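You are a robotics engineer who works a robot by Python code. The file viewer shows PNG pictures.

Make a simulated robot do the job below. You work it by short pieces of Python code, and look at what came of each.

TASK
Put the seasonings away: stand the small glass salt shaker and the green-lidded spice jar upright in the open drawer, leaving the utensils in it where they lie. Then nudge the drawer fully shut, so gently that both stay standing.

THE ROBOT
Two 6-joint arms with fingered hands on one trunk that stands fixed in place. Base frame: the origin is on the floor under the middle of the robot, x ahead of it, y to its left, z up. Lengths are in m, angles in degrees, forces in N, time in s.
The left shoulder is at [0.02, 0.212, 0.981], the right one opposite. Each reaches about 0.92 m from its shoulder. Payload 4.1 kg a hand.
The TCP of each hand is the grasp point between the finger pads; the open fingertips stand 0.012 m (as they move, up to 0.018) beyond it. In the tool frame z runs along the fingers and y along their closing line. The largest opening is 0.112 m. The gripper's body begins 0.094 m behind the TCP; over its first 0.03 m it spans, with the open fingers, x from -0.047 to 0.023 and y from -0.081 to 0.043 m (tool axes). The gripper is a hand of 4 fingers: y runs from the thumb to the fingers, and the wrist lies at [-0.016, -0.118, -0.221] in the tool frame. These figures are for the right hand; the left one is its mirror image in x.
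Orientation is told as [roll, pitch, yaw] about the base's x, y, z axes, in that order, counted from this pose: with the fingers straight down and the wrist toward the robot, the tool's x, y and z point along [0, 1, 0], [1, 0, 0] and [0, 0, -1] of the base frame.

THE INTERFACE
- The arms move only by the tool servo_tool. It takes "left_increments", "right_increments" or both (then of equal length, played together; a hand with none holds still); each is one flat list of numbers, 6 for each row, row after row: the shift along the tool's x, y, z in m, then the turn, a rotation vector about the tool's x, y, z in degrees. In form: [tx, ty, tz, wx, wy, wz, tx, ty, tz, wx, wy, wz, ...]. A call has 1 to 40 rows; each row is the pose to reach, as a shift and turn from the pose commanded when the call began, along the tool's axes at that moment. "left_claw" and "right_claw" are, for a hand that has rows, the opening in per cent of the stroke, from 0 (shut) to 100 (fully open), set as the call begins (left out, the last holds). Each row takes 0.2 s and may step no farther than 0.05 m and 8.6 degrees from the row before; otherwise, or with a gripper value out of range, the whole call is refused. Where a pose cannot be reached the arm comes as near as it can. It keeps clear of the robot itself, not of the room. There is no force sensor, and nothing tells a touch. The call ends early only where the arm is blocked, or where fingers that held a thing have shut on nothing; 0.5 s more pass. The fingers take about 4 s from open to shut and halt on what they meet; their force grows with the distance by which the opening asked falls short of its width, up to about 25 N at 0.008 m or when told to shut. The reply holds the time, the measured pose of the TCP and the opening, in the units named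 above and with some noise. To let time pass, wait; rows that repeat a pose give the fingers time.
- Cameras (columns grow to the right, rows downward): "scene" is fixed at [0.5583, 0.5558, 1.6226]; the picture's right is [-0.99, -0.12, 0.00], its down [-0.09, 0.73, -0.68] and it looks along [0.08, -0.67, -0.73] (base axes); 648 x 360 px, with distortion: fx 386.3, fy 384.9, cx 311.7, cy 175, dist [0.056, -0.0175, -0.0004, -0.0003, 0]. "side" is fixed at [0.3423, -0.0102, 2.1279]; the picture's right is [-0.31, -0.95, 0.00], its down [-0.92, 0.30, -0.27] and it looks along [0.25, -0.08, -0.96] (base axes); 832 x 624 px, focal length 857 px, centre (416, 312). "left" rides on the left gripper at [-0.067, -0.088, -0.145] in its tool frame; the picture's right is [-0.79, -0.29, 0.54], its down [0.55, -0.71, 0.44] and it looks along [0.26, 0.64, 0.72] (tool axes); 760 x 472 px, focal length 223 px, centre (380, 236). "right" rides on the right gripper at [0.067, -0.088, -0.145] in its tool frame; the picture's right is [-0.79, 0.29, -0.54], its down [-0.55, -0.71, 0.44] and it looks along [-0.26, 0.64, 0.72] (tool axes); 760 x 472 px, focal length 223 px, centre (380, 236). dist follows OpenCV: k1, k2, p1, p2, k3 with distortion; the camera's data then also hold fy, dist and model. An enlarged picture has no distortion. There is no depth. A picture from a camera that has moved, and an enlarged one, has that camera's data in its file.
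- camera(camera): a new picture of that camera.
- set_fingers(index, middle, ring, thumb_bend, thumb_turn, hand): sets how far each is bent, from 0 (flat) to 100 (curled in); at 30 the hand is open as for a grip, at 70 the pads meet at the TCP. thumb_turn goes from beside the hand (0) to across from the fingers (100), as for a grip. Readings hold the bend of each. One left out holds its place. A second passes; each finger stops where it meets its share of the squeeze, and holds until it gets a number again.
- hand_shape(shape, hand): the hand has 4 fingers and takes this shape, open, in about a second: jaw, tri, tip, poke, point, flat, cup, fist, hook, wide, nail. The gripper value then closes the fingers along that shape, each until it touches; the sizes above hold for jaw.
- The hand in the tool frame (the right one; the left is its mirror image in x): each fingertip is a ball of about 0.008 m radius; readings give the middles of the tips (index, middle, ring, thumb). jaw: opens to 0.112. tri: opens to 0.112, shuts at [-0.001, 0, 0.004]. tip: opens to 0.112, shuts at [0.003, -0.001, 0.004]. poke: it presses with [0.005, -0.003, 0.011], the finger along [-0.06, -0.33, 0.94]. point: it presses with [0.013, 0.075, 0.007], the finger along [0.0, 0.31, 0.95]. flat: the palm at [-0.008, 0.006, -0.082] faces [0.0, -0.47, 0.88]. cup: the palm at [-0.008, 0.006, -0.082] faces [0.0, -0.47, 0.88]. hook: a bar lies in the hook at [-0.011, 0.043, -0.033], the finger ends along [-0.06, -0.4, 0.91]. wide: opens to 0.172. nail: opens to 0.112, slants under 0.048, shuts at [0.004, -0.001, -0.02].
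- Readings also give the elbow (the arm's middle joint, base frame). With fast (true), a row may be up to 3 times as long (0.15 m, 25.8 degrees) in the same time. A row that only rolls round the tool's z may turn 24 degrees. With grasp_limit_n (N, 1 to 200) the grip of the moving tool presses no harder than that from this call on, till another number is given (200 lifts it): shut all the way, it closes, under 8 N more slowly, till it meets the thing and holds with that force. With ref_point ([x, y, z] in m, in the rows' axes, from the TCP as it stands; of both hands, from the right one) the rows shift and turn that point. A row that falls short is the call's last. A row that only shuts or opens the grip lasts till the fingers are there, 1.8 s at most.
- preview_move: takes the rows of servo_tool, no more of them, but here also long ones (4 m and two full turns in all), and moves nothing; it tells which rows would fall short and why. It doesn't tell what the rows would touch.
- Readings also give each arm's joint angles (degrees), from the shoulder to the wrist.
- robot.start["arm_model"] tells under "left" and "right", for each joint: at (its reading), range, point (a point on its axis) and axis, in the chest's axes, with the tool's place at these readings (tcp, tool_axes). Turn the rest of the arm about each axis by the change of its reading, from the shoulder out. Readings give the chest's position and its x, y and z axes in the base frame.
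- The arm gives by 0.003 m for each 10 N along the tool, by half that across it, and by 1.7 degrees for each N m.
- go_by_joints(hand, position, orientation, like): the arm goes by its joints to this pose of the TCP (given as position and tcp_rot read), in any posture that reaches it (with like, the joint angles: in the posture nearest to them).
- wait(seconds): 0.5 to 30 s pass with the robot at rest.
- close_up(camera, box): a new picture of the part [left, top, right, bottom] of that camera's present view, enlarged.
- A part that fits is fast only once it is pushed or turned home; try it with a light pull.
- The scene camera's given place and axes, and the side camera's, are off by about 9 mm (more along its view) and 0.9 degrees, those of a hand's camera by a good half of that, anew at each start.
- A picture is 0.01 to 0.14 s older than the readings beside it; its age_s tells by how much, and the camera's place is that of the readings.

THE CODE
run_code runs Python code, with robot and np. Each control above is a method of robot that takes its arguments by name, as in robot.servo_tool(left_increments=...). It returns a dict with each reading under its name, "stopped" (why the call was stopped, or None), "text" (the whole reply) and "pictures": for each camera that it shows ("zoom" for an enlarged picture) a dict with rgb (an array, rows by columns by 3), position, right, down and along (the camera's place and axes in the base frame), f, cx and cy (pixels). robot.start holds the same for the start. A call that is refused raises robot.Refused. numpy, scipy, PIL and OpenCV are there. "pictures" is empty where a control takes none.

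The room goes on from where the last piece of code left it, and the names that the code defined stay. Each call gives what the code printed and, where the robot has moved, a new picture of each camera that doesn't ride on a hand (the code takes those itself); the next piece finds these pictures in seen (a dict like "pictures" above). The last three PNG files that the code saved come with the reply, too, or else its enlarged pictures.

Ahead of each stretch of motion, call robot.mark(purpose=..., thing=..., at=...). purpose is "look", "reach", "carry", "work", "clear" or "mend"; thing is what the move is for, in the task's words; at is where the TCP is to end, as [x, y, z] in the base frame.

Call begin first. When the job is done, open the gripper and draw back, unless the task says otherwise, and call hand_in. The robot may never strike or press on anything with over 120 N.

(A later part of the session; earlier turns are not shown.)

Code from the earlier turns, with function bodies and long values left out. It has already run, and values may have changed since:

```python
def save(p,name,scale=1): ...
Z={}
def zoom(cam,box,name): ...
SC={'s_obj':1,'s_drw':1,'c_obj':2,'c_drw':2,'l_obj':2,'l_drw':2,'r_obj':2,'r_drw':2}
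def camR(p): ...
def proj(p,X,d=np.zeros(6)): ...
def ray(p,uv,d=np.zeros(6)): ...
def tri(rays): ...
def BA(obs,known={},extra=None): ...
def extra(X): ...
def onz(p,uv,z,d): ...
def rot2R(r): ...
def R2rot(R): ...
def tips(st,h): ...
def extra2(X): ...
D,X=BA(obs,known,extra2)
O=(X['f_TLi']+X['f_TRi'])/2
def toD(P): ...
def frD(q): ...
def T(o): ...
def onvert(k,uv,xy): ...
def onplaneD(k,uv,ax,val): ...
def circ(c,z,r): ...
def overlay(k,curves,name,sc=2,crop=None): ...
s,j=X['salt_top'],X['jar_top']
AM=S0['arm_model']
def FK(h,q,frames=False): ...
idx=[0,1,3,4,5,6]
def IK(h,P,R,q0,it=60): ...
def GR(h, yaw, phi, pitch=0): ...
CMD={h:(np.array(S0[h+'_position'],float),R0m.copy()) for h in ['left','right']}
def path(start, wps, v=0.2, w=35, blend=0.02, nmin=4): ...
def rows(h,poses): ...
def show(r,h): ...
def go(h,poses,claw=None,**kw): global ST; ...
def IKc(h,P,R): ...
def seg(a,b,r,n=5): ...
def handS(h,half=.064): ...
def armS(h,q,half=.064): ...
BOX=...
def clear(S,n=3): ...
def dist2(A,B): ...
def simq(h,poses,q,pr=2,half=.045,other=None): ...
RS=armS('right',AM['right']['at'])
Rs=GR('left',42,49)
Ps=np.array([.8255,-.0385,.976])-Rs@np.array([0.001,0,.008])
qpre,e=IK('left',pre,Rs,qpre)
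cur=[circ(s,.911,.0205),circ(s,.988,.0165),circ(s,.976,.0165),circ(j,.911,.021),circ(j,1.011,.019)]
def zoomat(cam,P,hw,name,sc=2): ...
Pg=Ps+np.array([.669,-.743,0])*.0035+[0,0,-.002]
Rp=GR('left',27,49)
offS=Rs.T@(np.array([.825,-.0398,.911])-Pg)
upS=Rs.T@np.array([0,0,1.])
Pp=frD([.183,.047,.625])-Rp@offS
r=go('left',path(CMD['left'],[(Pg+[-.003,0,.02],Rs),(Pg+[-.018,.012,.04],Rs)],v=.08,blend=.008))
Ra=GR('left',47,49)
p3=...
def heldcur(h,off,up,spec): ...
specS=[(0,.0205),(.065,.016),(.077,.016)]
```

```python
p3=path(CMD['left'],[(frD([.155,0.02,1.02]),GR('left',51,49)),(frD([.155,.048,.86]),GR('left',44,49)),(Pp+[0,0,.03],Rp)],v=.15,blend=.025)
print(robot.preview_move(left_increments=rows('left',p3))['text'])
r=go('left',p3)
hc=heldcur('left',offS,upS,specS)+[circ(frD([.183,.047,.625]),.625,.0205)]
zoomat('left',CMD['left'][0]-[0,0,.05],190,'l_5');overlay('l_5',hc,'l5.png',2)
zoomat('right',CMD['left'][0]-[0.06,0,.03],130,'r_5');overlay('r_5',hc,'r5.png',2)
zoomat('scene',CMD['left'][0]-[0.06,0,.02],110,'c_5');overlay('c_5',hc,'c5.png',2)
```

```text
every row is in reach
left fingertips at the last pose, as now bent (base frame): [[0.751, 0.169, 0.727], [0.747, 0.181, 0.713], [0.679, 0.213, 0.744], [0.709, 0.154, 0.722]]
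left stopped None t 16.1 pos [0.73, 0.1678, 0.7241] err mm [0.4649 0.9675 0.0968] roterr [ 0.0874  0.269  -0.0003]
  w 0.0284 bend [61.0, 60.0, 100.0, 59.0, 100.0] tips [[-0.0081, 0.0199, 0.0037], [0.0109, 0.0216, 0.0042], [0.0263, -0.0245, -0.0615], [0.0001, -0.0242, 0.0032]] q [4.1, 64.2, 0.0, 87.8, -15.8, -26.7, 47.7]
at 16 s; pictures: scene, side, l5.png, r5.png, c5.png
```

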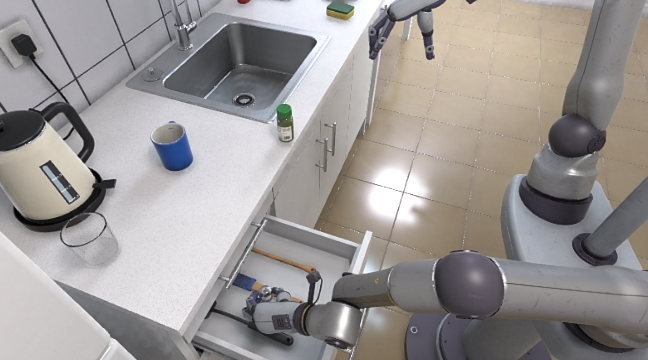

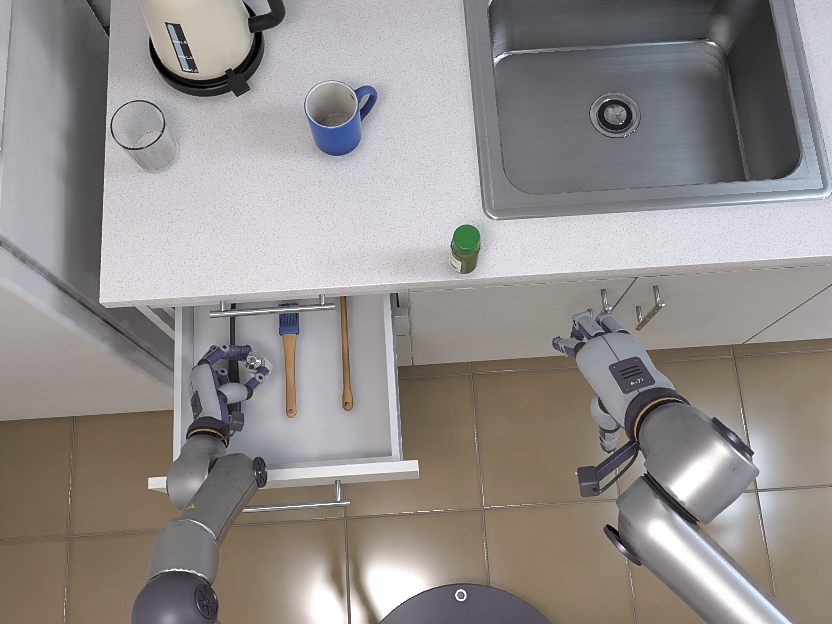

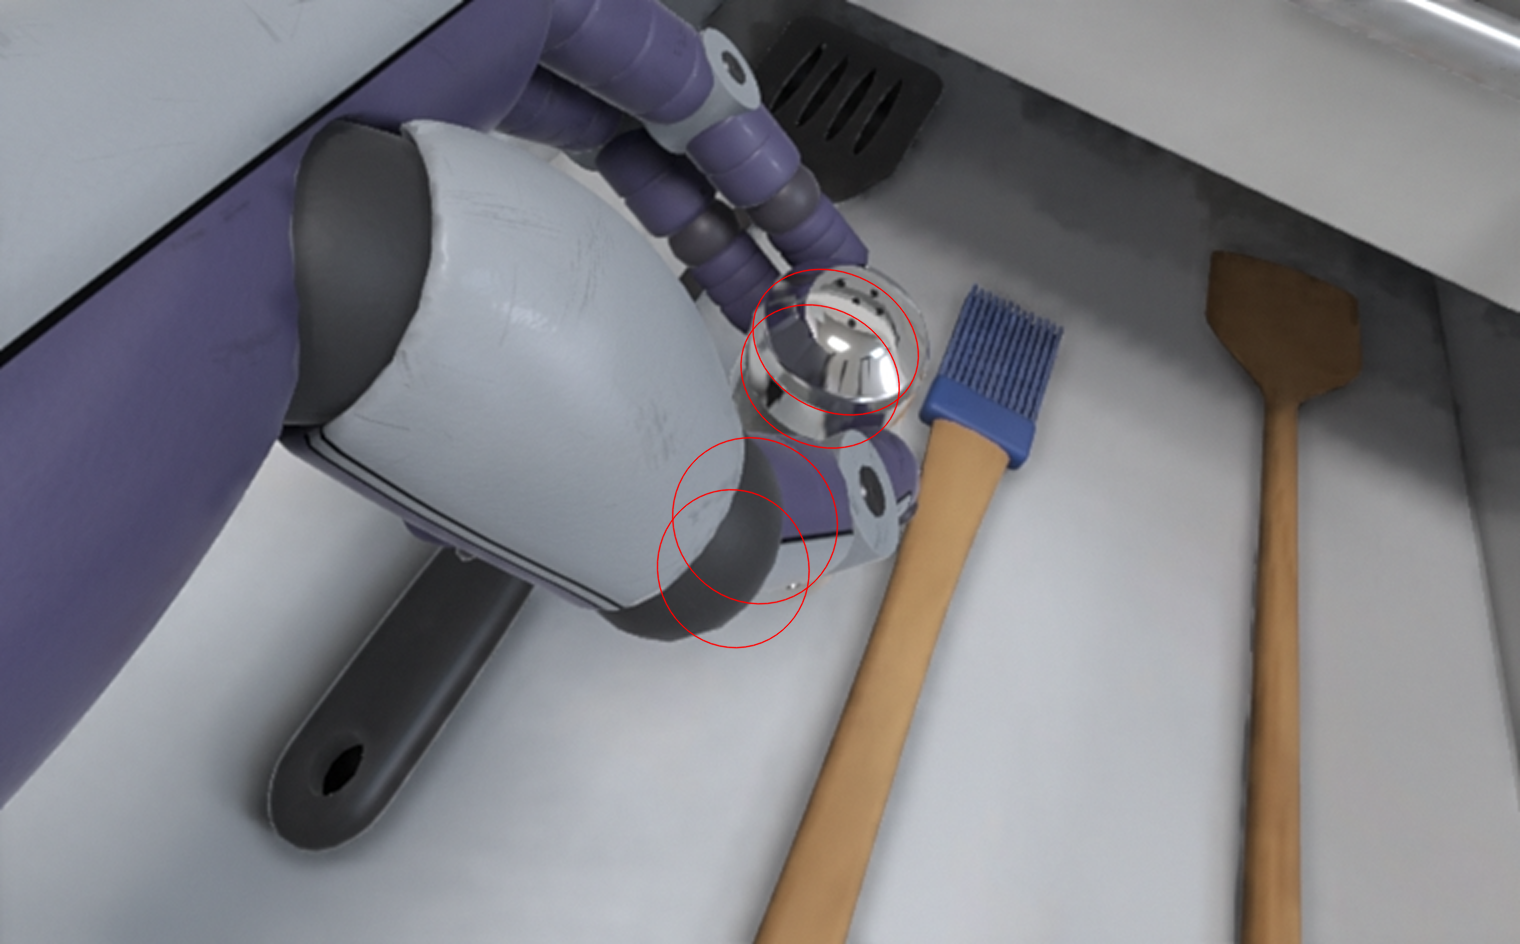

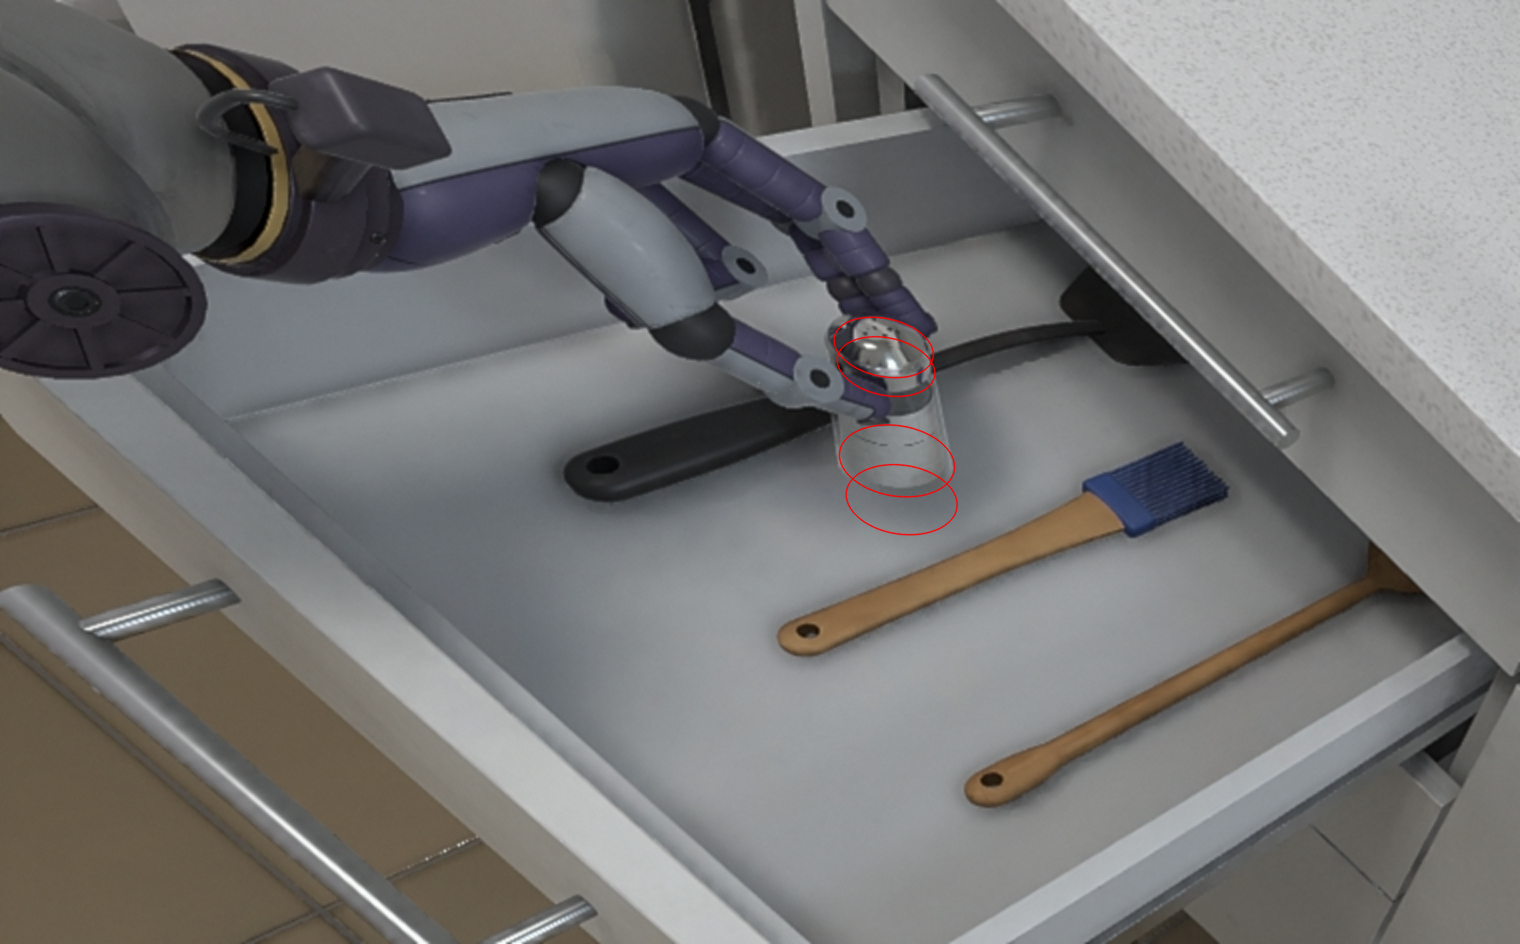

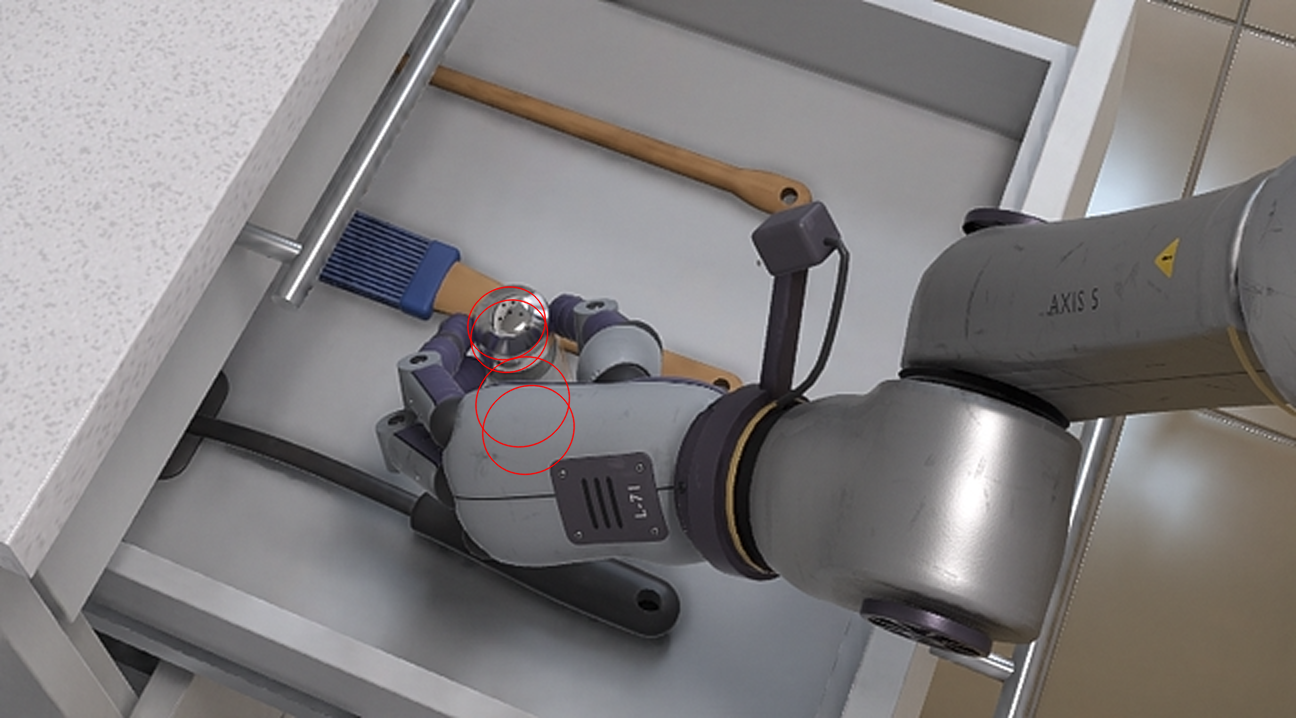

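```python
print(T({'l_5':(341,762),'r_5':(603,464),'c_5':(649,600)}))
print(T({'l_5':(975,286),'r_5':(1183,443)}),T({'l_5':(1062,327),'r_5':(1229,487),'c_5':(357,213)}))
print(onplaneD('l_5',(1440,295),1,-.1735),onplaneD('l_5',(1500,650),1,-.1735))
print('shaker top',T({'l_5':(856,300),'r_5':(870,332),'c_5':(506,311)}), CMD['left'][0]+Rp@offS+[0,0,.0855])
```

```text
(array([0.6633, 0.2346, 0.6377]), array([0.1015, 0.0993, 0.6377]), array([2.3301, 1.0329, 1.6742]))
(array([0.8418, 0.1039, 0.6343]), array([0.3065, 0.0161, 0.6343]), array([0.626, 0.626])) (array([0.8323, 0.0727, 0.6351]), array([ 0.3049, -0.0166,  0.6351]), array([2.108 , 1.4532, 2.8979]))
[ 0.4407 -0.1735  0.6257] [ 0.278  -0.1735  0.6256]
shaker top (array([0.7271, 0.1645, 0.7444]), array([0.1805, 0.0469, 0.7444]), array([1.6877, 2.5668, 1.176 ])) [0.7296 0.164  0.7405]
at 16 s; pictures: none, as the robot has not moved
```

```python
Pd=Pp+[0,0,-.002]
r=go('left',[(Pd+[0,0,z],Rp) for z in [.029,.023,.016,.010,.006,.0035,.0015,0]])
hc=heldcur('left',offS,upS,specS)
zoomat('left',CMD['left'][0],110,'l_6');overlay('l_6',hc,'l6.png',1.5)
zoomat('right',CMD['left'][0]-[0.0,0,.03],60,'r_6');overlay('r_6',[],'r6.png',2)
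```

```text
left stopped None t 18.0 pos [0.7284, 0.1674, 0.6932] err mm [-1.1351  0.5675  1.1968] roterr [ 0.1799 -0.1328  0.0002]
  w 0.0277 bend [61.0, 60.0, 100.0, 60.0, 100.0] tips [[-0.0085, 0.0207, 0.004], [0.0109, 0.0216, 0.0042], [0.027, -0.0238, -0.0628], [0.0001, -0.0242, 0.0032]] q [5.3, 68.4, 0.0, 85.7, -16.8, -29.2, 47.5]
at 18 s; pictures: scene, side, l6.png, r6.png
```

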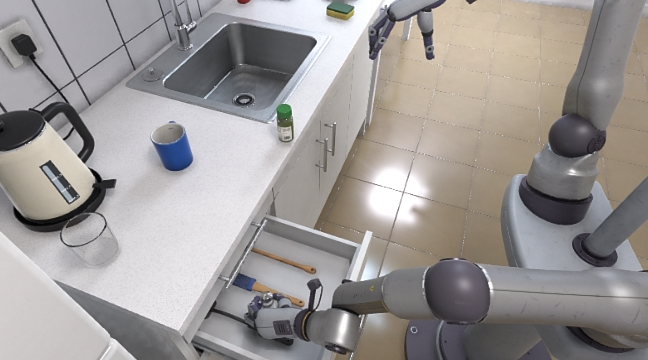

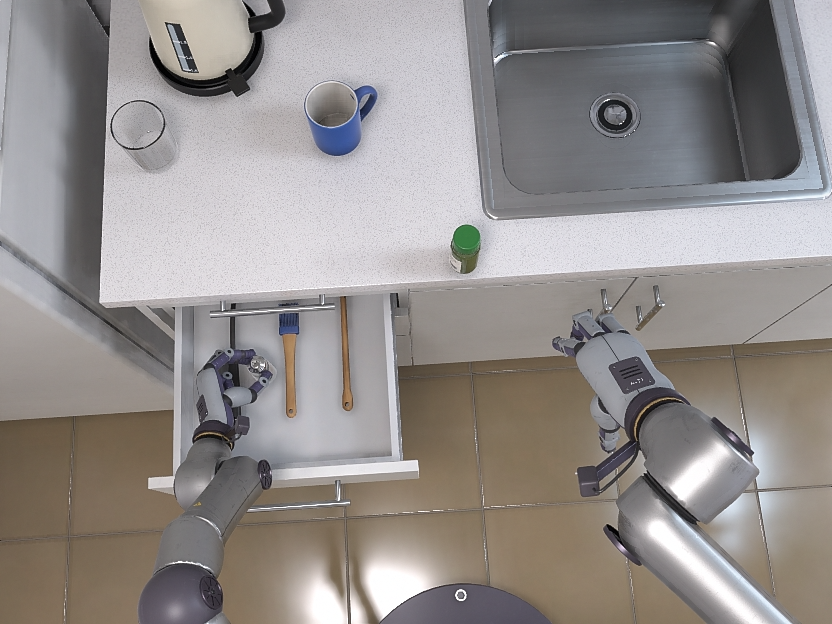

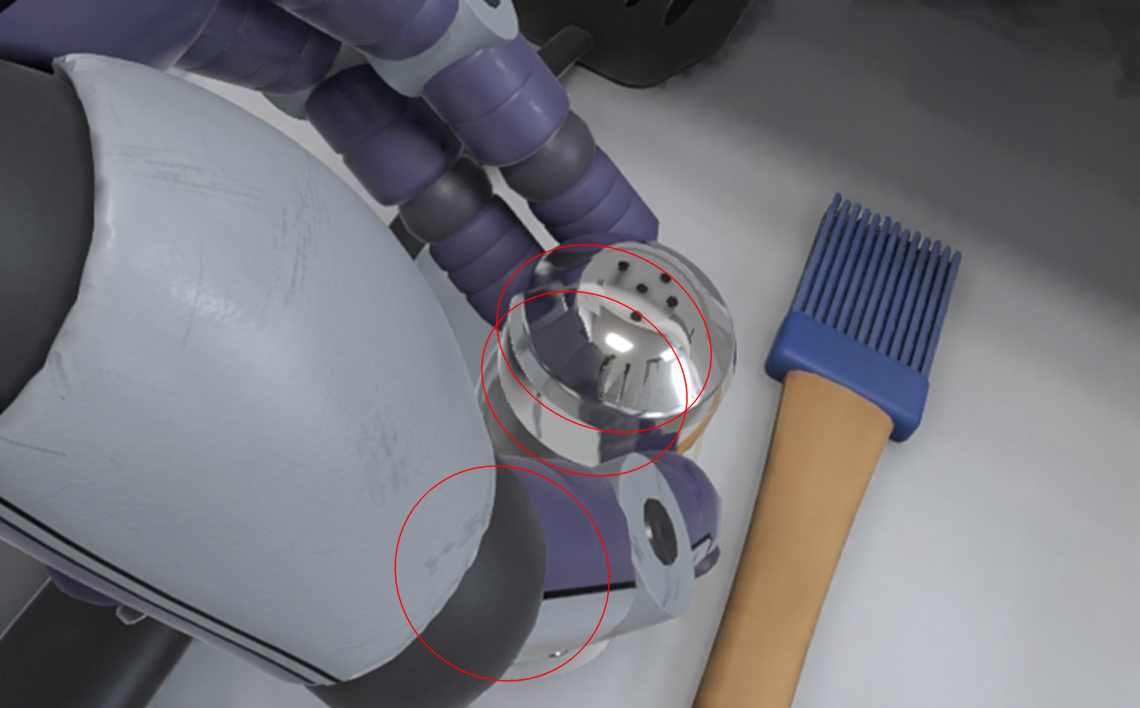

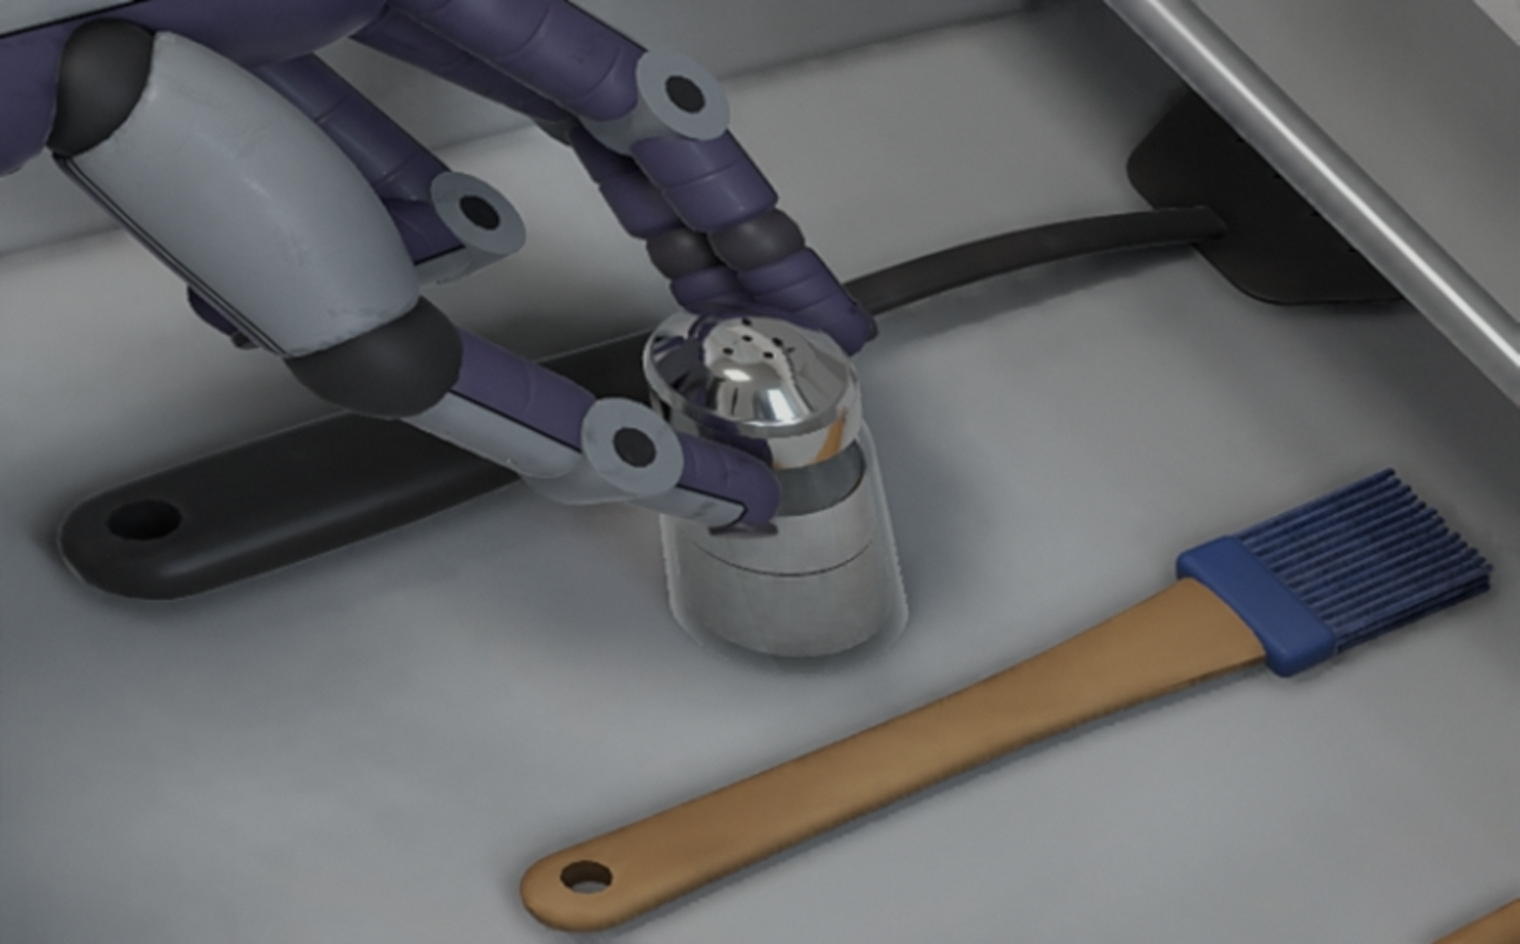

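```python
BOX['salt']=([.183-.017,.047-.017,.625],[.183+.017,.047+.017,.711])
print('LEFT')
for phi in [42,45,49]:
    for yaw in [25,35,45]:
        R=GR('left',yaw,phi);P=np.array([.7285,-.1975,.995])-R@np.array([0.001,0,.004])
        q,e=IK('left',P,R,qpre);S=armS('left',q,.04);print('grasp',phi,yaw,np.round(q[idx]),round(e,4),dist2(S,RS))
    for I in [.13,.15]:
      for yaw in [25,45]:
        R=GR('left',yaw,phi);P=frD([I,-.052,.625+.084])-R@np.array([0.001,0,.004])
        q,e=IK('left',P,R,[0,68,0,92,12,-43,37]);print(phi,I,yaw,np.round(q[idx]),round(e,4),clear(armS('left',q,.04),4))
print('RIGHT')
for phi in [0,10,20]:
    for nm,P in [('jar',np.array([.7285,-.1975,1.002])),('up',np.array([.72,-.1975,1.05])),('above',frD([.11,-.1,1.02])),('mid',frD([.11,-.05,.85])),('in',frD([.11,-.05,.716]))]:
        o=[]
        for yaw in [-30,-20,-10,0,10,20,30,40]:
            R=GR('right',yaw,phi);q,e=IKc('right',P-R[:,2]*.004,R)
            if e<5e-4:o.append(f"{yaw}:{q[3]:.0f},{q[4]:.0f},{q[5]:.0f},{q[6]:.0f}")
        print(phi,nm,' | '.join(o))
```

```text
LEFT
grasp 42 25 [ -29.   69.   31.  145.  -39. -101.] 0.0 71
grasp 42 35 [-33.  72.  25. 134. -47. -87.] 0.0001 44
grasp 42 45 [-35.  82.   3. 131. -62. -85.] 0.0011 10
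42 0.13 25 [ -7.  62. 101.   8. -34.  28.] 0.0 [(16, 'salt'), (32, 'floor'), (37, 'front'), (53, 'fwall')]
42 0.13 45 [-13.  65.  97.  39. -42.  19.] 0.0 [(31, 'salt'), (32, 'floor'), (32, 'front'), (53, 'fwall')]
42 0.15 25 [ -7.  64.  96.   9. -30.  27.] 0.0 [(-1, 'salt'), (32, 'floor'), (40, 'front'), (62, 'tophandle')]
42 0.15 45 [-13.  66.  92.  42. -39.  14.] 0.0001 [(19, 'salt'), (32, 'floor'), (38, 'front'), (62, 'fwall')]
grasp 45 25 [-28.  66.  37. 143. -33. -97.] 0.0 71
grasp 45 35 [-32.  69.  32. 131. -42. -81.] 0.0 50
grasp 45 45 [-36.  74.  21. 125. -54. -73.] 0.0 15
45 0.13 25 [ -6.  63. 103.   3. -37.  34.] 0.0 [(15, 'salt'), (31, 'floor'), (31, 'front'), (50, 'fwall')]
45 0.13 45 [-13.  65.  99.  34. -45.  25.] 0.0 [(26, 'front'), (31, 'floor'), (31, 'salt'), (47, 'fwall')]
45 0.15 25 [ -6.  64.  97.   4. -33.  33.] 0.0 [(-2, 'salt'), (31, 'floor'), (33, 'front'), (61, 'fwall')]
45 0.15 45 [-13.  67.  94.  36. -42.  22.] 0.0 [(18, 'salt'), (31, 'floor'), (31, 'front'), (56, 'fwall')]
grasp 49 25 [-28.  64.  43. 140. -26. -91.] 0.0 73
grasp 49 35 [-32.  66.  39. 125. -36. -72.] 0.0 59
grasp 49 45 [-36.  70.  31. 120. -48. -63.] 0.0 24
49 0.13 25 [ -4.  64. 104.  -3. -42.  40.] 0.0 [(15, 'salt'), (22, 'front'), (29, 'floor'), (47, 'fwall')]
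49 0.13 45 [-12.  66. 102.  28. -50.  33.] 0.0 [(17, 'front'), (29, 'floor'), (31, 'salt'), (39, 'fwall')]
49 0.15 25 [ -5.  65.  99.  -3. -38.  40.] 0.0 [(-3, 'salt'), (23, 'front'), (29, 'floor'), (52, 'fwall')]
49 0.15 45 [-12.  67.  96.  29. -46.  30.] 0.0 [(16, 'salt'), (22, 'front'), (29, 'floor'), (47, 'fwall')]
RIGHT
0 jar -30:50,-51,61,60 | -20:54,-48,55,50 | -10:55,-41,50,37 | 0:52,-32,49,21 | 10:46,-22,51,4 | 20:35,-12,58,-13
0 up -30:38,-48,70,53 | -20:44,-44,63,44 | -10:45,-38,59,32 | 0:42,-30,58,17 | 10:34,-20,62,1
0 above -30:61,-53,72,85 | -20:68,-54,64,79 | -10:73,-53,56,71 | 0:75,-50,49,60 | 10:76,-44,44,47 | 20:74,-35,41,30 | 30:69,-24,42,12 | 40:63,-13,46,-7
0 mid -30:69,-63,59,104 | -20:77,-67,50,100 | -10:82,-72,43,96 | 0:86,-75,35,90 | 10:88,-76,28,82 | 20:88,-72,21,68 | 30:85,-54,18,42 | 40:76,-24,21,5
0 in -30:73,-75,51,119 | -20:80,-84,44,119 | -10:85,-94,38,118 | 0:88,-103,31,116 | 10:89,-112,25,113 | 20:89,-119,18,109 | 30:87,-124,10,104 | 40:85,-122,3,93
10 jar -30:63,-50,48,68 | -20:62,-42,45,52 | -10:57,-31,44,34 | 0:49,-19,48,15 | 10:36,-9,57,-2
10 up -30:56,-45,56,62 | -20:54,-38,53,47 | -10:49,-28,53,30 | 0:39,-18,58,13
10 above -30:77,-57,58,97 | -20:80,-56,51,89 | -10:81,-53,44,77 | 0:81,-45,39,62 | 10:77,-34,37,43 | 20:71,-21,39,22 | 30:63,-9,45,2 | 40:54,0,53,-13
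10 mid -30:84,-74,47,121 | -20:89,-80,39,117 | -10:91,-84,31,112 | 0:92,-86,24,103 | 10:91,-81,17,89 | 20:87,-54,14,55 | 30:75,-16,21,9 | 40:65,1,30,-16
10 in -30:87,-93,42,141 | -20:90,-104,36,140 | -10:92,-114,30,138 | 0:92,-123,23,135 | 10:90,-131,16,132 | 20:86,-139,7,129 | 40:76,-143,-12,115
20 jar -30:73,-49,36,74 | -20:67,-34,35,51 | -10:58,-18,40,28 | 0:45,-5,49,9 | 10:24,3,65,-5
20 up -30:67,-43,43,67 | -20:61,-30,43,47 | -10:51,-17,48,27 | 0:37,-6,58,10
20 above -30:89,-65,46,111 | -20:91,-62,38,100 | -10:90,-55,32,84 | 0:85,-39,29,61 | 10:78,-20,32,35 | 20:68,-5,39,12 | 30:57,5,49,-4 | 40:45,11,61,-16
20 mid -30:96,-93,38,144 | -20:98,-101,30,140 | -10:98,-107,22,136 | 0:97,-110,14,128 | 10:94,-100,6,109 | 20:78,-9,16,15 | 30:66,9,28,-11 | 40:55,16,40,-25
20 in -30:95,-116,39,164 | -20:96,-127,32,163 | -10:95,-138,25,162 | 0:91,-151,17,162 | 30:84,-93,-9,81 | 40:54,23,31,-37
at 18 s; pictures: none, as the robot has not moved
```

```python
B0={k:(list(a),list(b)) for k,(a,b) in BOX.items()}
def shiftdrawer(d):
    for k in ['front','fwall','handle','wallL','wallR','floor','salt']:
        BOX[k]=(np.array(B0[k][0])+[d,0,0],np.array(B0[k][1])+[d,0,0])
ql=np.array(r['left_joint angles'])
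for yaw,phi,pit in [(45,49,0),(60,52,0),(76,55,0),(40,35,25),(20,25,35),(-14,0,45)]:
    R=GR('left',yaw,phi,pit);q=ql;print(yaw,phi,pit,'z in drawer axes',toD(O+R[:,2]))
    for I,d in [(-.06,0),(.1,.125),(.273,.298)]:
        shiftdrawer(d);q,e=IK('left',frD([I,.03,.712]),R,q);S=armS('left',q,.01);print('   ',np.round(q[idx]),round(e,4),clear(S,4),FK('left',q,True)[2][5][0])
shiftdrawer(0)
```

```text
45 49 0 z in drawer axes [ 0.6476 -0.3876 -0.6561]
    [  4.  60. 141.   7. -81.  42.] 0.0 [(5, 'handle'), (15, 'front'), (33, 'fwall'), (68, 'floor')] [0.2804 0.2489 0.8448]
    [ -2.  62. 108.  16. -51.  36.] 0.0 [(-10, 'front'), (1, 'handle'), (4, 'fwall'), (44, 'floor')] [0.4355 0.21   0.8448]
    [ -3.  78.  50.  59. -15. -12.] 0.0 [(-10, 'cab'), (-10, 'front'), (1, 'handle'), (4, 'fwall')] [0.6033 0.1678 0.8447]
60 52 0 z in drawer axes [ 0.7578 -0.216  -0.6157]
    [ -5.  66. 138.  26. -89.  55.] 0.0 [(6, 'handle'), (16, 'front'), (35, 'fwall'), (69, 'floor')] [0.2708 0.1966 0.8353]
    [ -8.  66. 105.  33. -59.  38.] 0.0 [(-10, 'front'), (0, 'handle'), (5, 'fwall'), (45, 'floor')] [0.4259 0.1577 0.8353]
    [ -7.  80.  50.  65. -30.  -5.] 0.0 [(-10, 'cab'), (-10, 'front'), (0, 'handle'), (5, 'fwall')] [0.5937 0.1155 0.8353]
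76 55 0 z in drawer axes [ 0.8192  0.0013 -0.5736]
    [-13.  71. 130.  46. -88.  65.] 0.0 [(7, 'handle'), (18, 'front'), (37, 'fwall'), (71, 'floor')] [0.276  0.1382 0.8255]
    [-13.  70.  97.  52. -65.  38.] 0.0 [(-10, 'front'), (0, 'handle'), (7, 'fwall'), (46, 'floor')] [0.4312 0.0992 0.8255]
    [-10.  87.  40.  77. -45.  -6.] 0.0 [(-10, 'cab'), (-10, 'front'), (0, 'handle'), (7, 'fwall')] [0.599  0.0571 0.8254]
40 35 25 z in drawer axes [ 0.6676 -0.056  -0.7424]
    [  -4.   70.  139.   20. -102.   23.] 0.0 [(15, 'front'), (15, 'handle'), (34, 'fwall'), (72, 'floor')] [0.2617 0.1988 0.8178]
    [ -7.  68. 107.  25. -71.  11.] 0.0 [(-10, 'front'), (4, 'fwall'), (13, 'handle'), (52, 'floor')] [0.4169 0.1598 0.8178]
    [ -8.  81.  55.  42. -38. -15.] 0.0 [(-10, 'cab'), (-10, 'front'), (-10, 'tophandle'), (4, 'fwall')] [0.5846 0.1177 0.8178]
20 25 35 z in drawer axes [ 0.6674 -0.0586 -0.7424]
    [   5.   69.  143.   -1. -108.   -0.] 0.0 [(16, 'front'), (21, 'handle'), (35, 'fwall'), (72, 'floor')] [0.2572 0.2376 0.8028]
    [ -2.  68. 112.   7. -76.   0.] 0.0 [(-10, 'front'), (4, 'fwall'), (21, 'handle'), (54, 'floor')] [0.4124 0.1986 0.8028]
    [ -5.  80.  63.  15. -41.  -9.] 0.0 [(-14, 'tophandle'), (-12, 'cab'), (-10, 'front'), (4, 'fwall')] [0.5802 0.1565 0.8028]
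-14 0 45 z in drawer axes [ 0.7071  0.0012 -0.7071]
    [  17.   67.  144.  -28. -105.  -34.] 0.0001 [(19, 'front'), (20, 'handle'), (37, 'fwall'), (74, 'floor')] [0.2607 0.2809 0.7849]
    [  5.  68. 114. -15. -79. -20.] 0.0001 [(-10, 'front'), (5, 'fwall'), (20, 'handle'), (54, 'floor')] [0.4158 0.2419 0.7849]
    [ -1.  81.  68. -13. -47. -13.] 0.0 [(-14, 'tophandle'), (-10, 'cab'), (-10, 'front'), (5, 'fwall')] [0.5837 0.1998 0.7849]
at 18 s; pictures: none, as the robot has not moved
```

```python
Rpush=GR('left',58,46,8)
Pw=frD([-.065,.04,.745])
pout=path(CMD['left'],[(Pd+[0,0,.03]-Rp[:,2]*.03,Rp),(frD([.07,.055,.795]),GR('left',38,48,3)),(frD([-.045,.045,.795]),Rpush),(Pw,Rpush)],v=.14,blend=.015)
qw=simq('left',pout,ql,half=.037)
print(robot.preview_move(left_increments=rows('left',pout+[(frD([-.045,.03,.71]),Rpush),(frD([.273,.03,.71]),Rpush)]))['text'])
LS=armS('left',qw)
Rj=GR('right',-14,0);Pj=np.array([.7285,-.1975,1.0025])-Rj@np.array([-.001,0,.004])
Rjp=GR('right',-14,0);Pjp=frD([.14,-.05,.625+.0915])-Rjp@np.array([-.001,0,.004])
a=path(CMD['right'],[(Pj+[-.02,0,.075],Rj),(Pj+[0,0,.04],Rj)]);b=path(a[-1],[(Pj,Rj)],v=.06)
c=path(b[-1],[(Pj+[-.004,0,.035],Rj),(frD([.13,-.2,1.03]),Rj),(frD([.13,-.05,.88]),Rjp),(Pjp+[0,0,.06],Rjp),(Pjp,Rjp)],v=.15)
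q=simq('right',a+b+c,AM['right']['at'],other=LS)
print(robot.preview_move(right_increments=rows('right',(a+b+c)[::-2][::-1]))['text'])
```

```text
0 [0.1808 0.0515 0.6971] [  5.  68.  86. -17. -29.  48.] 0.0 [(0, 'salt'), (14, 'floor'), (21, 'front')] 
2 [0.1687 0.0627 0.7317] [  6.  62.  91. -18. -28.  49.] 0.0 [(14, 'salt'), (31, 'wallL'), (42, 'tophandle')] 
4 [0.1272 0.0619 0.7637] [  4.  54. 104.  -6. -35.  40.] 0.0 [(38, 'salt'), (58, 'wallL'), (68, 'front')] 
6 [0.078  0.0561 0.7893] [  1.  48. 116.   6. -44.  34.] 0.0 [(65, 'front'), (81, 'fwall'), (82, 'wallL')] 
8 [0.0238 0.051  0.795 ] [ -3.  46. 128.  19. -58.  32.] 0.0 [(33, 'front'), (56, 'fwall'), (91, 'wallL')] 
10 [-0.031   0.0461  0.7935] [ -9.  49. 137.  32. -74.  37.] 0.0 [(31, 'front'), (65, 'fwall'), (89, 'handle')] 
12 [-0.0588  0.0416  0.7605] [ -9.  57. 140.  32. -84.  43.] 0.0 [(26, 'front'), (56, 'handle'), (58, 'fwall')] 
14 [-0.065  0.04   0.745] [ -8.  60. 140.  31. -87.  45.] 0.0 [(19, 'front'), (42, 'handle'), (53, 'fwall')] 
every row is in reach
left fingertips at the last pose, as now bent (base frame): [[0.831, 0.139, 0.716], [0.821, 0.148, 0.702], [0.744, 0.137, 0.731], [0.802, 0.105, 0.705]]
0 [ 0.0277 -0.4128  1.1532] [-24.   2. 100. -38.  54.  33.] 0.0001 [(223, 'jar'), (277, 'counter'), (309, 'cab')] 342
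2 [ 0.074  -0.391   1.1383] [-22.   9.  95. -40.  52.  37.] 0.0 [(173, 'jar'), (240, 'counter'), (270, 'cab')] 329
4 [ 0.1401 -0.3598  1.117 ] [-20.  21.  83. -42.  52.  40.] 0.0 [(107, 'jar'), (195, 'counter'), (218, 'cab')] 324
6 [ 0.2062 -0.3287  1.0957] [-19.  35.  65. -42.  57.  40.] 0.0001 [(64, 'jar'), (165, 'counter'), (178, 'cab')] 318
8 [ 0.2582 -0.3063  1.0651] [-17.  49.  43. -40.  62.  36.] 0.0 [(35, 'jar'), (135, 'counter'), (146, 'cab')] 299
10 [ 0.27   -0.3029  1.0465] [-17.  52.  41. -40.  61.  35.] 0.0 [(24, 'jar'), (116, 'counter'), (127, 'cab')] 291
12 [ 0.27   -0.3029  1.0392] [-16.  51.  44. -40.  59.  37.] 0.0 [(20, 'jar'), (109, 'counter'), (120, 'cab')] 294
14 [ 0.27   -0.3029  1.0205] [-16.  50.  51. -42.  55.  40.] 0.0 [(12, 'jar'), (90, 'counter'), (101, 'cab')] 299
16 [ 0.27   -0.3029  1.0078] [-15.  50.  54. -44.  52.  43.] 0.0001 [(12, 'jar'), (77, 'counter'), (88, 'cab')] 299
18 [ 0.269  -0.3028  1.0117] [-15.  49.  54. -44.  53.  42.] 0.0001 [(12, 'jar'), (81, 'counter'), (92, 'cab')] 300
20 [ 0.2548 -0.2949  1.0369] [-17.  48.  54. -43.  56.  42.] 0.0 [(8, 'jar'), (106, 'counter'), (117, 'cab')] 294
22 [ 0.2114 -0.2621  1.0369] [-22.  42.  69. -49.  52.  54.] 0.0 [(8, 'jar'), (106, 'counter'), (120, 'cab')] 251
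24 [ 0.1655 -0.2271  1.0329] [-27.  39.  80. -54.  51.  65.] 0.0 [(36, 'jar'), (107, 'counter'), (132, 'cab')] 199
26 [ 0.1324 -0.1904  1.0187] [-31.  39.  85. -57.  51.  74.] 0.0 [(79, 'jar'), (108, 'counter'), (140, 'cab')] 152
28 [ 0.13   -0.1497  0.9797] [-32.  44.  85. -61.  49.  81.] 0.0 [(80, 'counter'), (103, 'jar'), (117, 'cab')] 113
30 [ 0.13   -0.1088  0.9388] [-33.  51.  81. -63.  48.  85.] 0.0 [(60, 'counter'), (100, 'cab'), (120, 'tophandle')] 78
32 [ 0.1301 -0.0686  0.8976] [-35.  59.  76. -64.  48.  88.] 0.0 [(46, 'counter'), (86, 'cab'), (86, 'tophandle')] 49
34 [ 0.1333 -0.05    0.8474] [-34.  65.  74. -68.  46.  93.] 0.0 [(39, 'counter'), (52, 'tophandle'), (77, 'cab')] 41
36 [ 0.1386 -0.0491  0.7899] [-31.  69.  75. -75.  42. 101.] 0.0 [(28, 'tophandle'), (51, 'counter'), (71, 'cab')] 56
38 [ 0.14   -0.049   0.7379] [-29.  74.  75. -82.  40. 107.] 0.0 [(31, 'tophandle'), (59, 'salt'), (68, 'counter')] 66
40 [ 0.14   -0.049   0.7205] [-28.  76.  75. -85.  40. 109.] 0.0 [(40, 'tophandle'), (56, 'salt'), (59, 'floor')] 64
every row is in reach
right fingertips at the last pose, as now bent (base frame): [[0.73, 0.077, 0.716], [0.725, 0.055, 0.716], [0.719, 0.032, 0.72], [0.604, 0.096, 0.718]]
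at 18 s; pictures: scene, side
```

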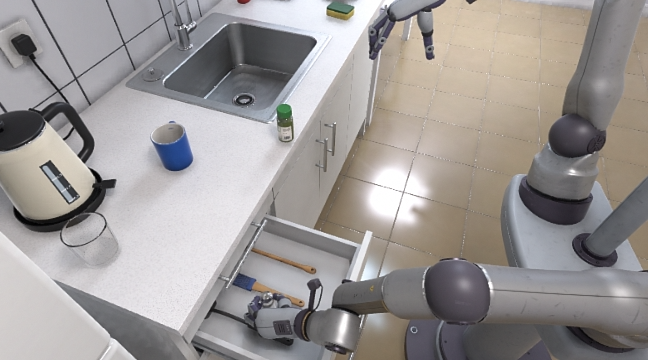

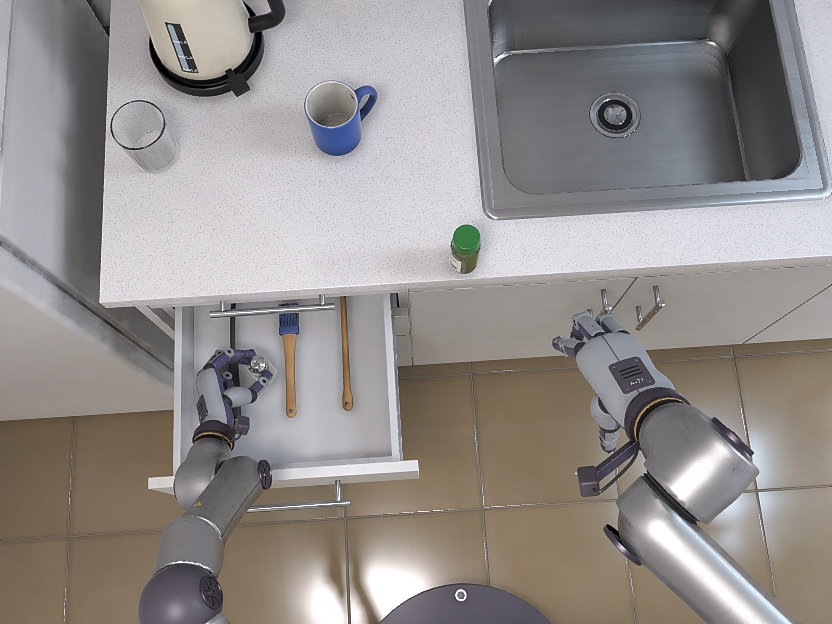

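```python
Rw=GR('left',42,46,8);Pw=frD([-.07,.10,.765])
pout=path(CMD['left'],[(Pd+[0,0,.03]-Rp[:,2]*.035,Rp),(frD([.07,.08,.80]),GR('left',32,48,3)),(frD([-.04,.10,.80]),Rw),(Pw,Rw)],v=.14,blend=.015)
qw=simq('left',pout,ql,half=.04);LS=armS('left',qw)
t=robot.preview_move(left_increments=rows('left',pout))['text'];print(t)
assert 'every row' in t
robot.mark(purpose='clear',thing='small glass salt shaker',at=[float(x) for x in Pw])
r=go('left',[CMD['left']],claw=54)
assert r['left_gripper_width']>.052
r=go('left',pout)
zoomat('right',frD([.183,.047,.66]),60,'r_7');overlay('r_7',[],'r7.png',1.5)
zoomat('left',frD([.183,.047,.66]),200,'l_7');overlay('l_7',[],'l7.png',1.5)
```

```text
0 [0.1807 0.0515 0.6969] [  5.  68.  86. -17. -29.  48.] 0.0 [(3, 'salt'), (14, 'floor'), (21, 'front')] 
2 [0.1688 0.0641 0.7306] [  6.  62.  91. -18. -28.  49.] 0.0 [(17, 'salt'), (29, 'wallL'), (42, 'tophandle')] 
4 [0.1313 0.0733 0.7644] [  6.  54. 102. -14. -32.  44.] 0.0 [(44, 'salt'), (51, 'wallL'), (62, 'tophandle')] 
6 [0.0842 0.0785 0.7912] [  6.  47. 114.  -8. -38.  39.] 0.0 [(67, 'front'), (68, 'wallL'), (83, 'fwall')] 
8 [0.0327 0.0868 0.8   ] [  7.  43. 125.  -2. -48.  35.] 0.0 [(49, 'front'), (67, 'fwall'), (71, 'wallL')] 
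10 [-0.0207  0.0964  0.7995] [  8.  41. 136.   2. -60.  32.] 0.0 [(32, 'front'), (63, 'fwall'), (68, 'wallL')] 
12 [-0.0593  0.1     0.7773] [ 12.  44. 142.   0. -71.  31.] 0.0 [(31, 'front'), (63, 'fwall'), (67, 'wallL')] 
14 [-0.07   0.1    0.765] [ 13.  46. 144.  -2. -74.  31.] 0.0 [(28, 'front'), (61, 'fwall'), (68, 'wallL')] 
every row is in reach
left fingertips at the last pose, as now bent (base frame): [[0.518, 0.284, 0.771], [0.511, 0.296, 0.757], [0.434, 0.307, 0.786], [0.481, 0.26, 0.76]]
left stopped None t 19.6 pos [0.7284, 0.1674, 0.6937] err mm [-1.1351  0.5675  1.6968] roterr [ 0.1799 -0.1328  0.0002]
  w 0.0594 bend [48.0, 49.0, 94.0, 48.0, 100.0] tips [[-0.0104, 0.038, 0.0038], [0.0108, 0.0386, 0.0037], [0.0278, -0.0222, -0.046], [-0.0003, -0.0389, 0.0047]] q [5.3, 68.3, 0.0, 85.8, -16.8, -29.2, 47.5]
left stopped None t 23.0 pos [0.4966, 0.2769, 0.7649] err mm [-0.4928 -0.1435 -0.1   ] roterr [0.0066 0.1406 0.1138]
  w 0.0598 bend [48.0, 49.0, 94.0, 48.0, 100.0] tips [[-0.0104, 0.038, 0.0038], [0.0108, 0.0386, 0.0037], [0.0278, -0.0222, -0.046], [-0.0003, -0.0389, 0.0047]] q [13.0, 46.2, 0.0, 143.8, -1.1, -74.4, 31.2]
at 23 s; pictures: scene, side, r7.png, l7.png
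```

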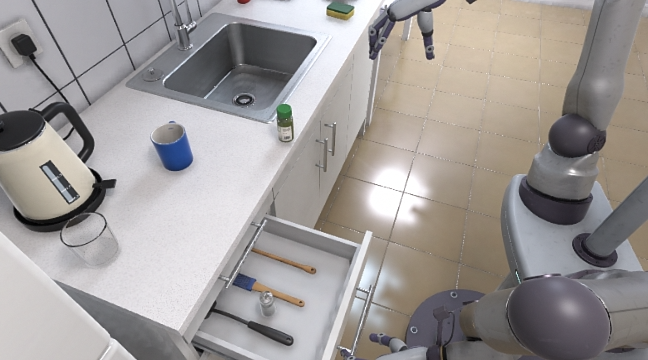

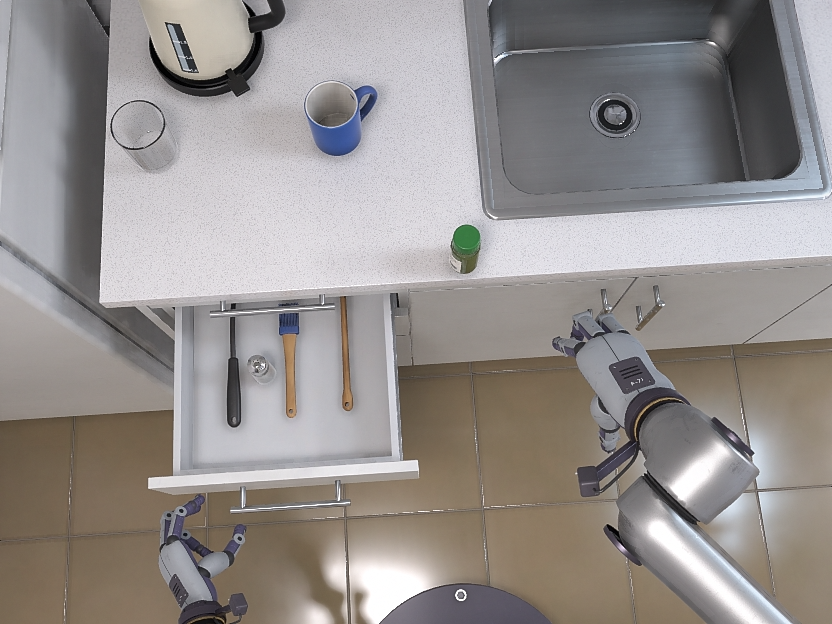

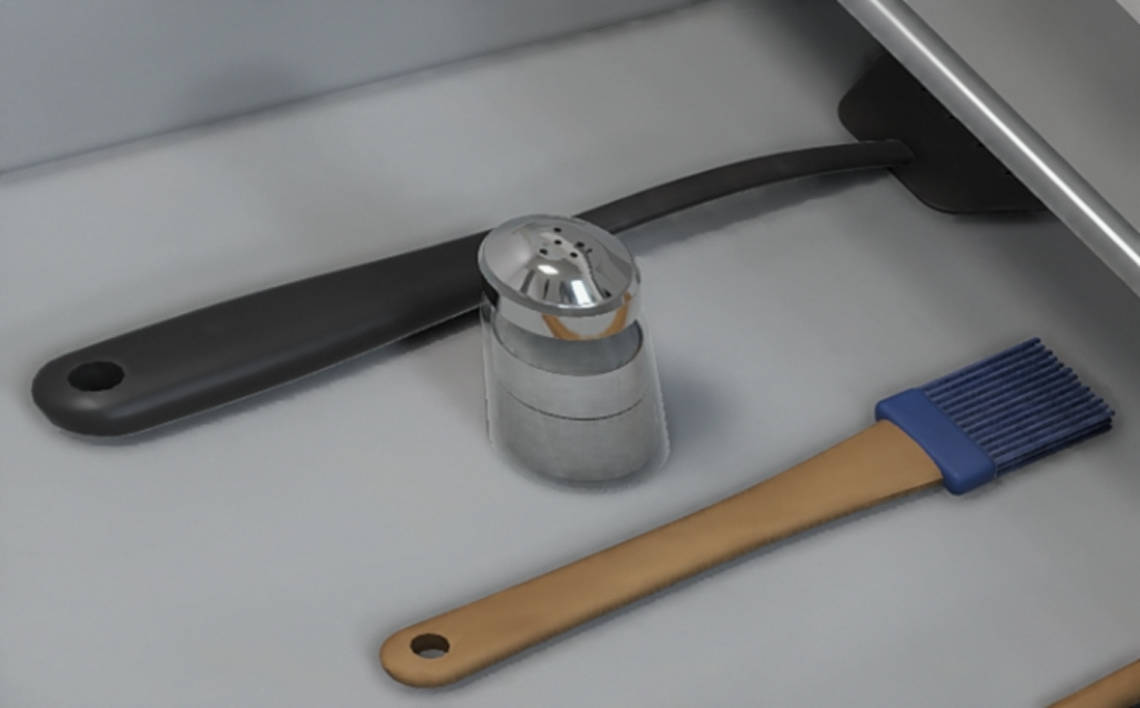

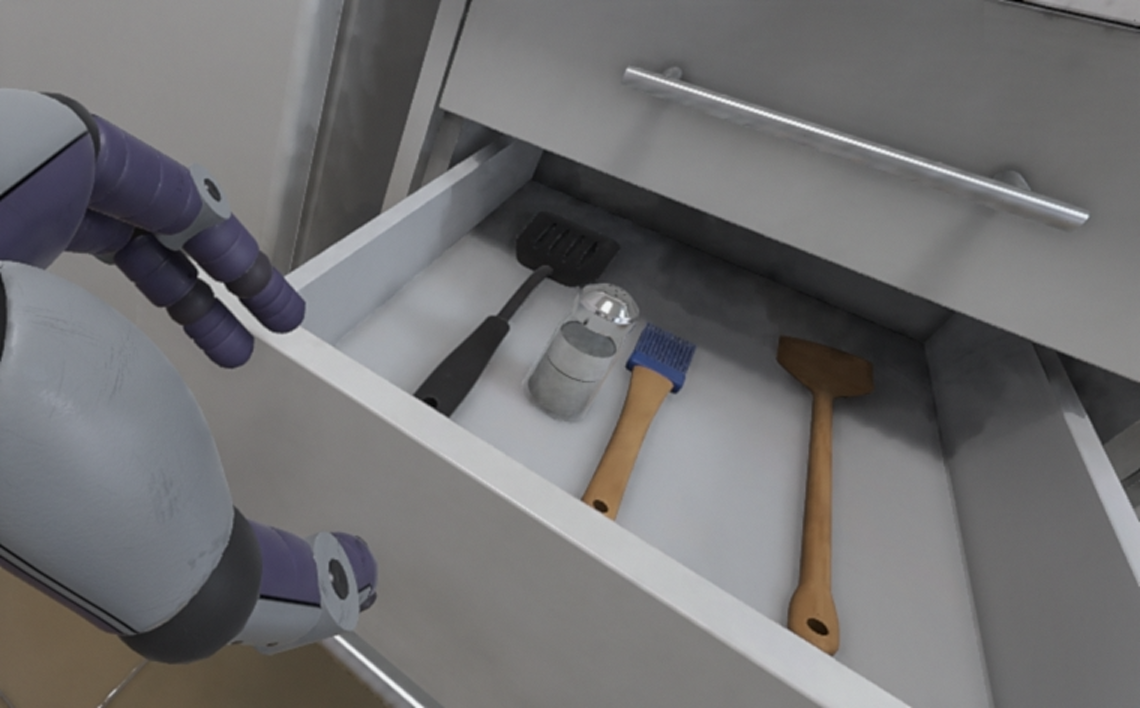

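```python
robot.mark(purpose='reach',thing='green-lidded spice jar',at=[float(x) for x in Pj])
robot.hand_shape(shape='tri',hand='right')
a=path(CMD['right'],[(Pj+[-.012,0,.07],Rj),(Pj+[0,0,.025],Rj)],v=.17,blend=.012)
r=go('right',a,claw=60)
cj=[circ(j,.911,.021),circ(j,1.011,.019),circ(j,.994,.019)]
zoomat('right',j,110,'r_8');overlay('r_8',cj,'r8.png')
zoomat('scene',j,60,'c_8');overlay('c_8',cj,'c8.png')
zoomat('side',j,70,'s_8');overlay('s_8',cj,'s8.png',1.5)
tp=tips(r,'right');print(tp)
for k,sc in [('r_8',2),('c_8',2),('s_8',1.5)]:print(k,proj(Z[k],tp,D[k[0]])*sc)
```

```text
right stopped None t 27.0 pos [0.7288, -0.198, 1.0285] err mm [ 0.0581 -1.4703 -3.    ] roterr [ 0.097  -0.0242  0.    ]
  w 0.0671 bend [46.0, 46.0, 94.0, 46.0, 99.0] tips [[0.0095, 0.0414, 0.005], [-0.011, 0.0411, 0.0037], [-0.0262, -0.0203, -0.0452], [-0.0002, -0.0418, 0.0038]] q [-15.7, 50.5, 0.0, 47.9, -41.4, 56.6, 38.8]
[[ 0.7713 -0.1988  1.0235]
 [ 0.766  -0.2186  1.0248]
 [ 0.7027 -0.2186  1.0737]
 [ 0.6882 -0.1881  1.0247]]
r_8 [[ 853.7234  161.4017]
 [ 973.123   238.0872]
 [1228.9842  620.1793]
 [ 693.3997  784.4061]]
c_8 [[468.3537 309.971 ]
 [506.5012 256.3323]
 [762.7466 101.8036]
 [811.4903 361.9454]]
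s_8 [[545.4269 193.2558]
 [678.3456 183.1148]
 [836.1001 434.038 ]
 [653.4112 694.8981]]
at 27 s; pictures: scene, side, r8.png, c8.png, s8.png
```

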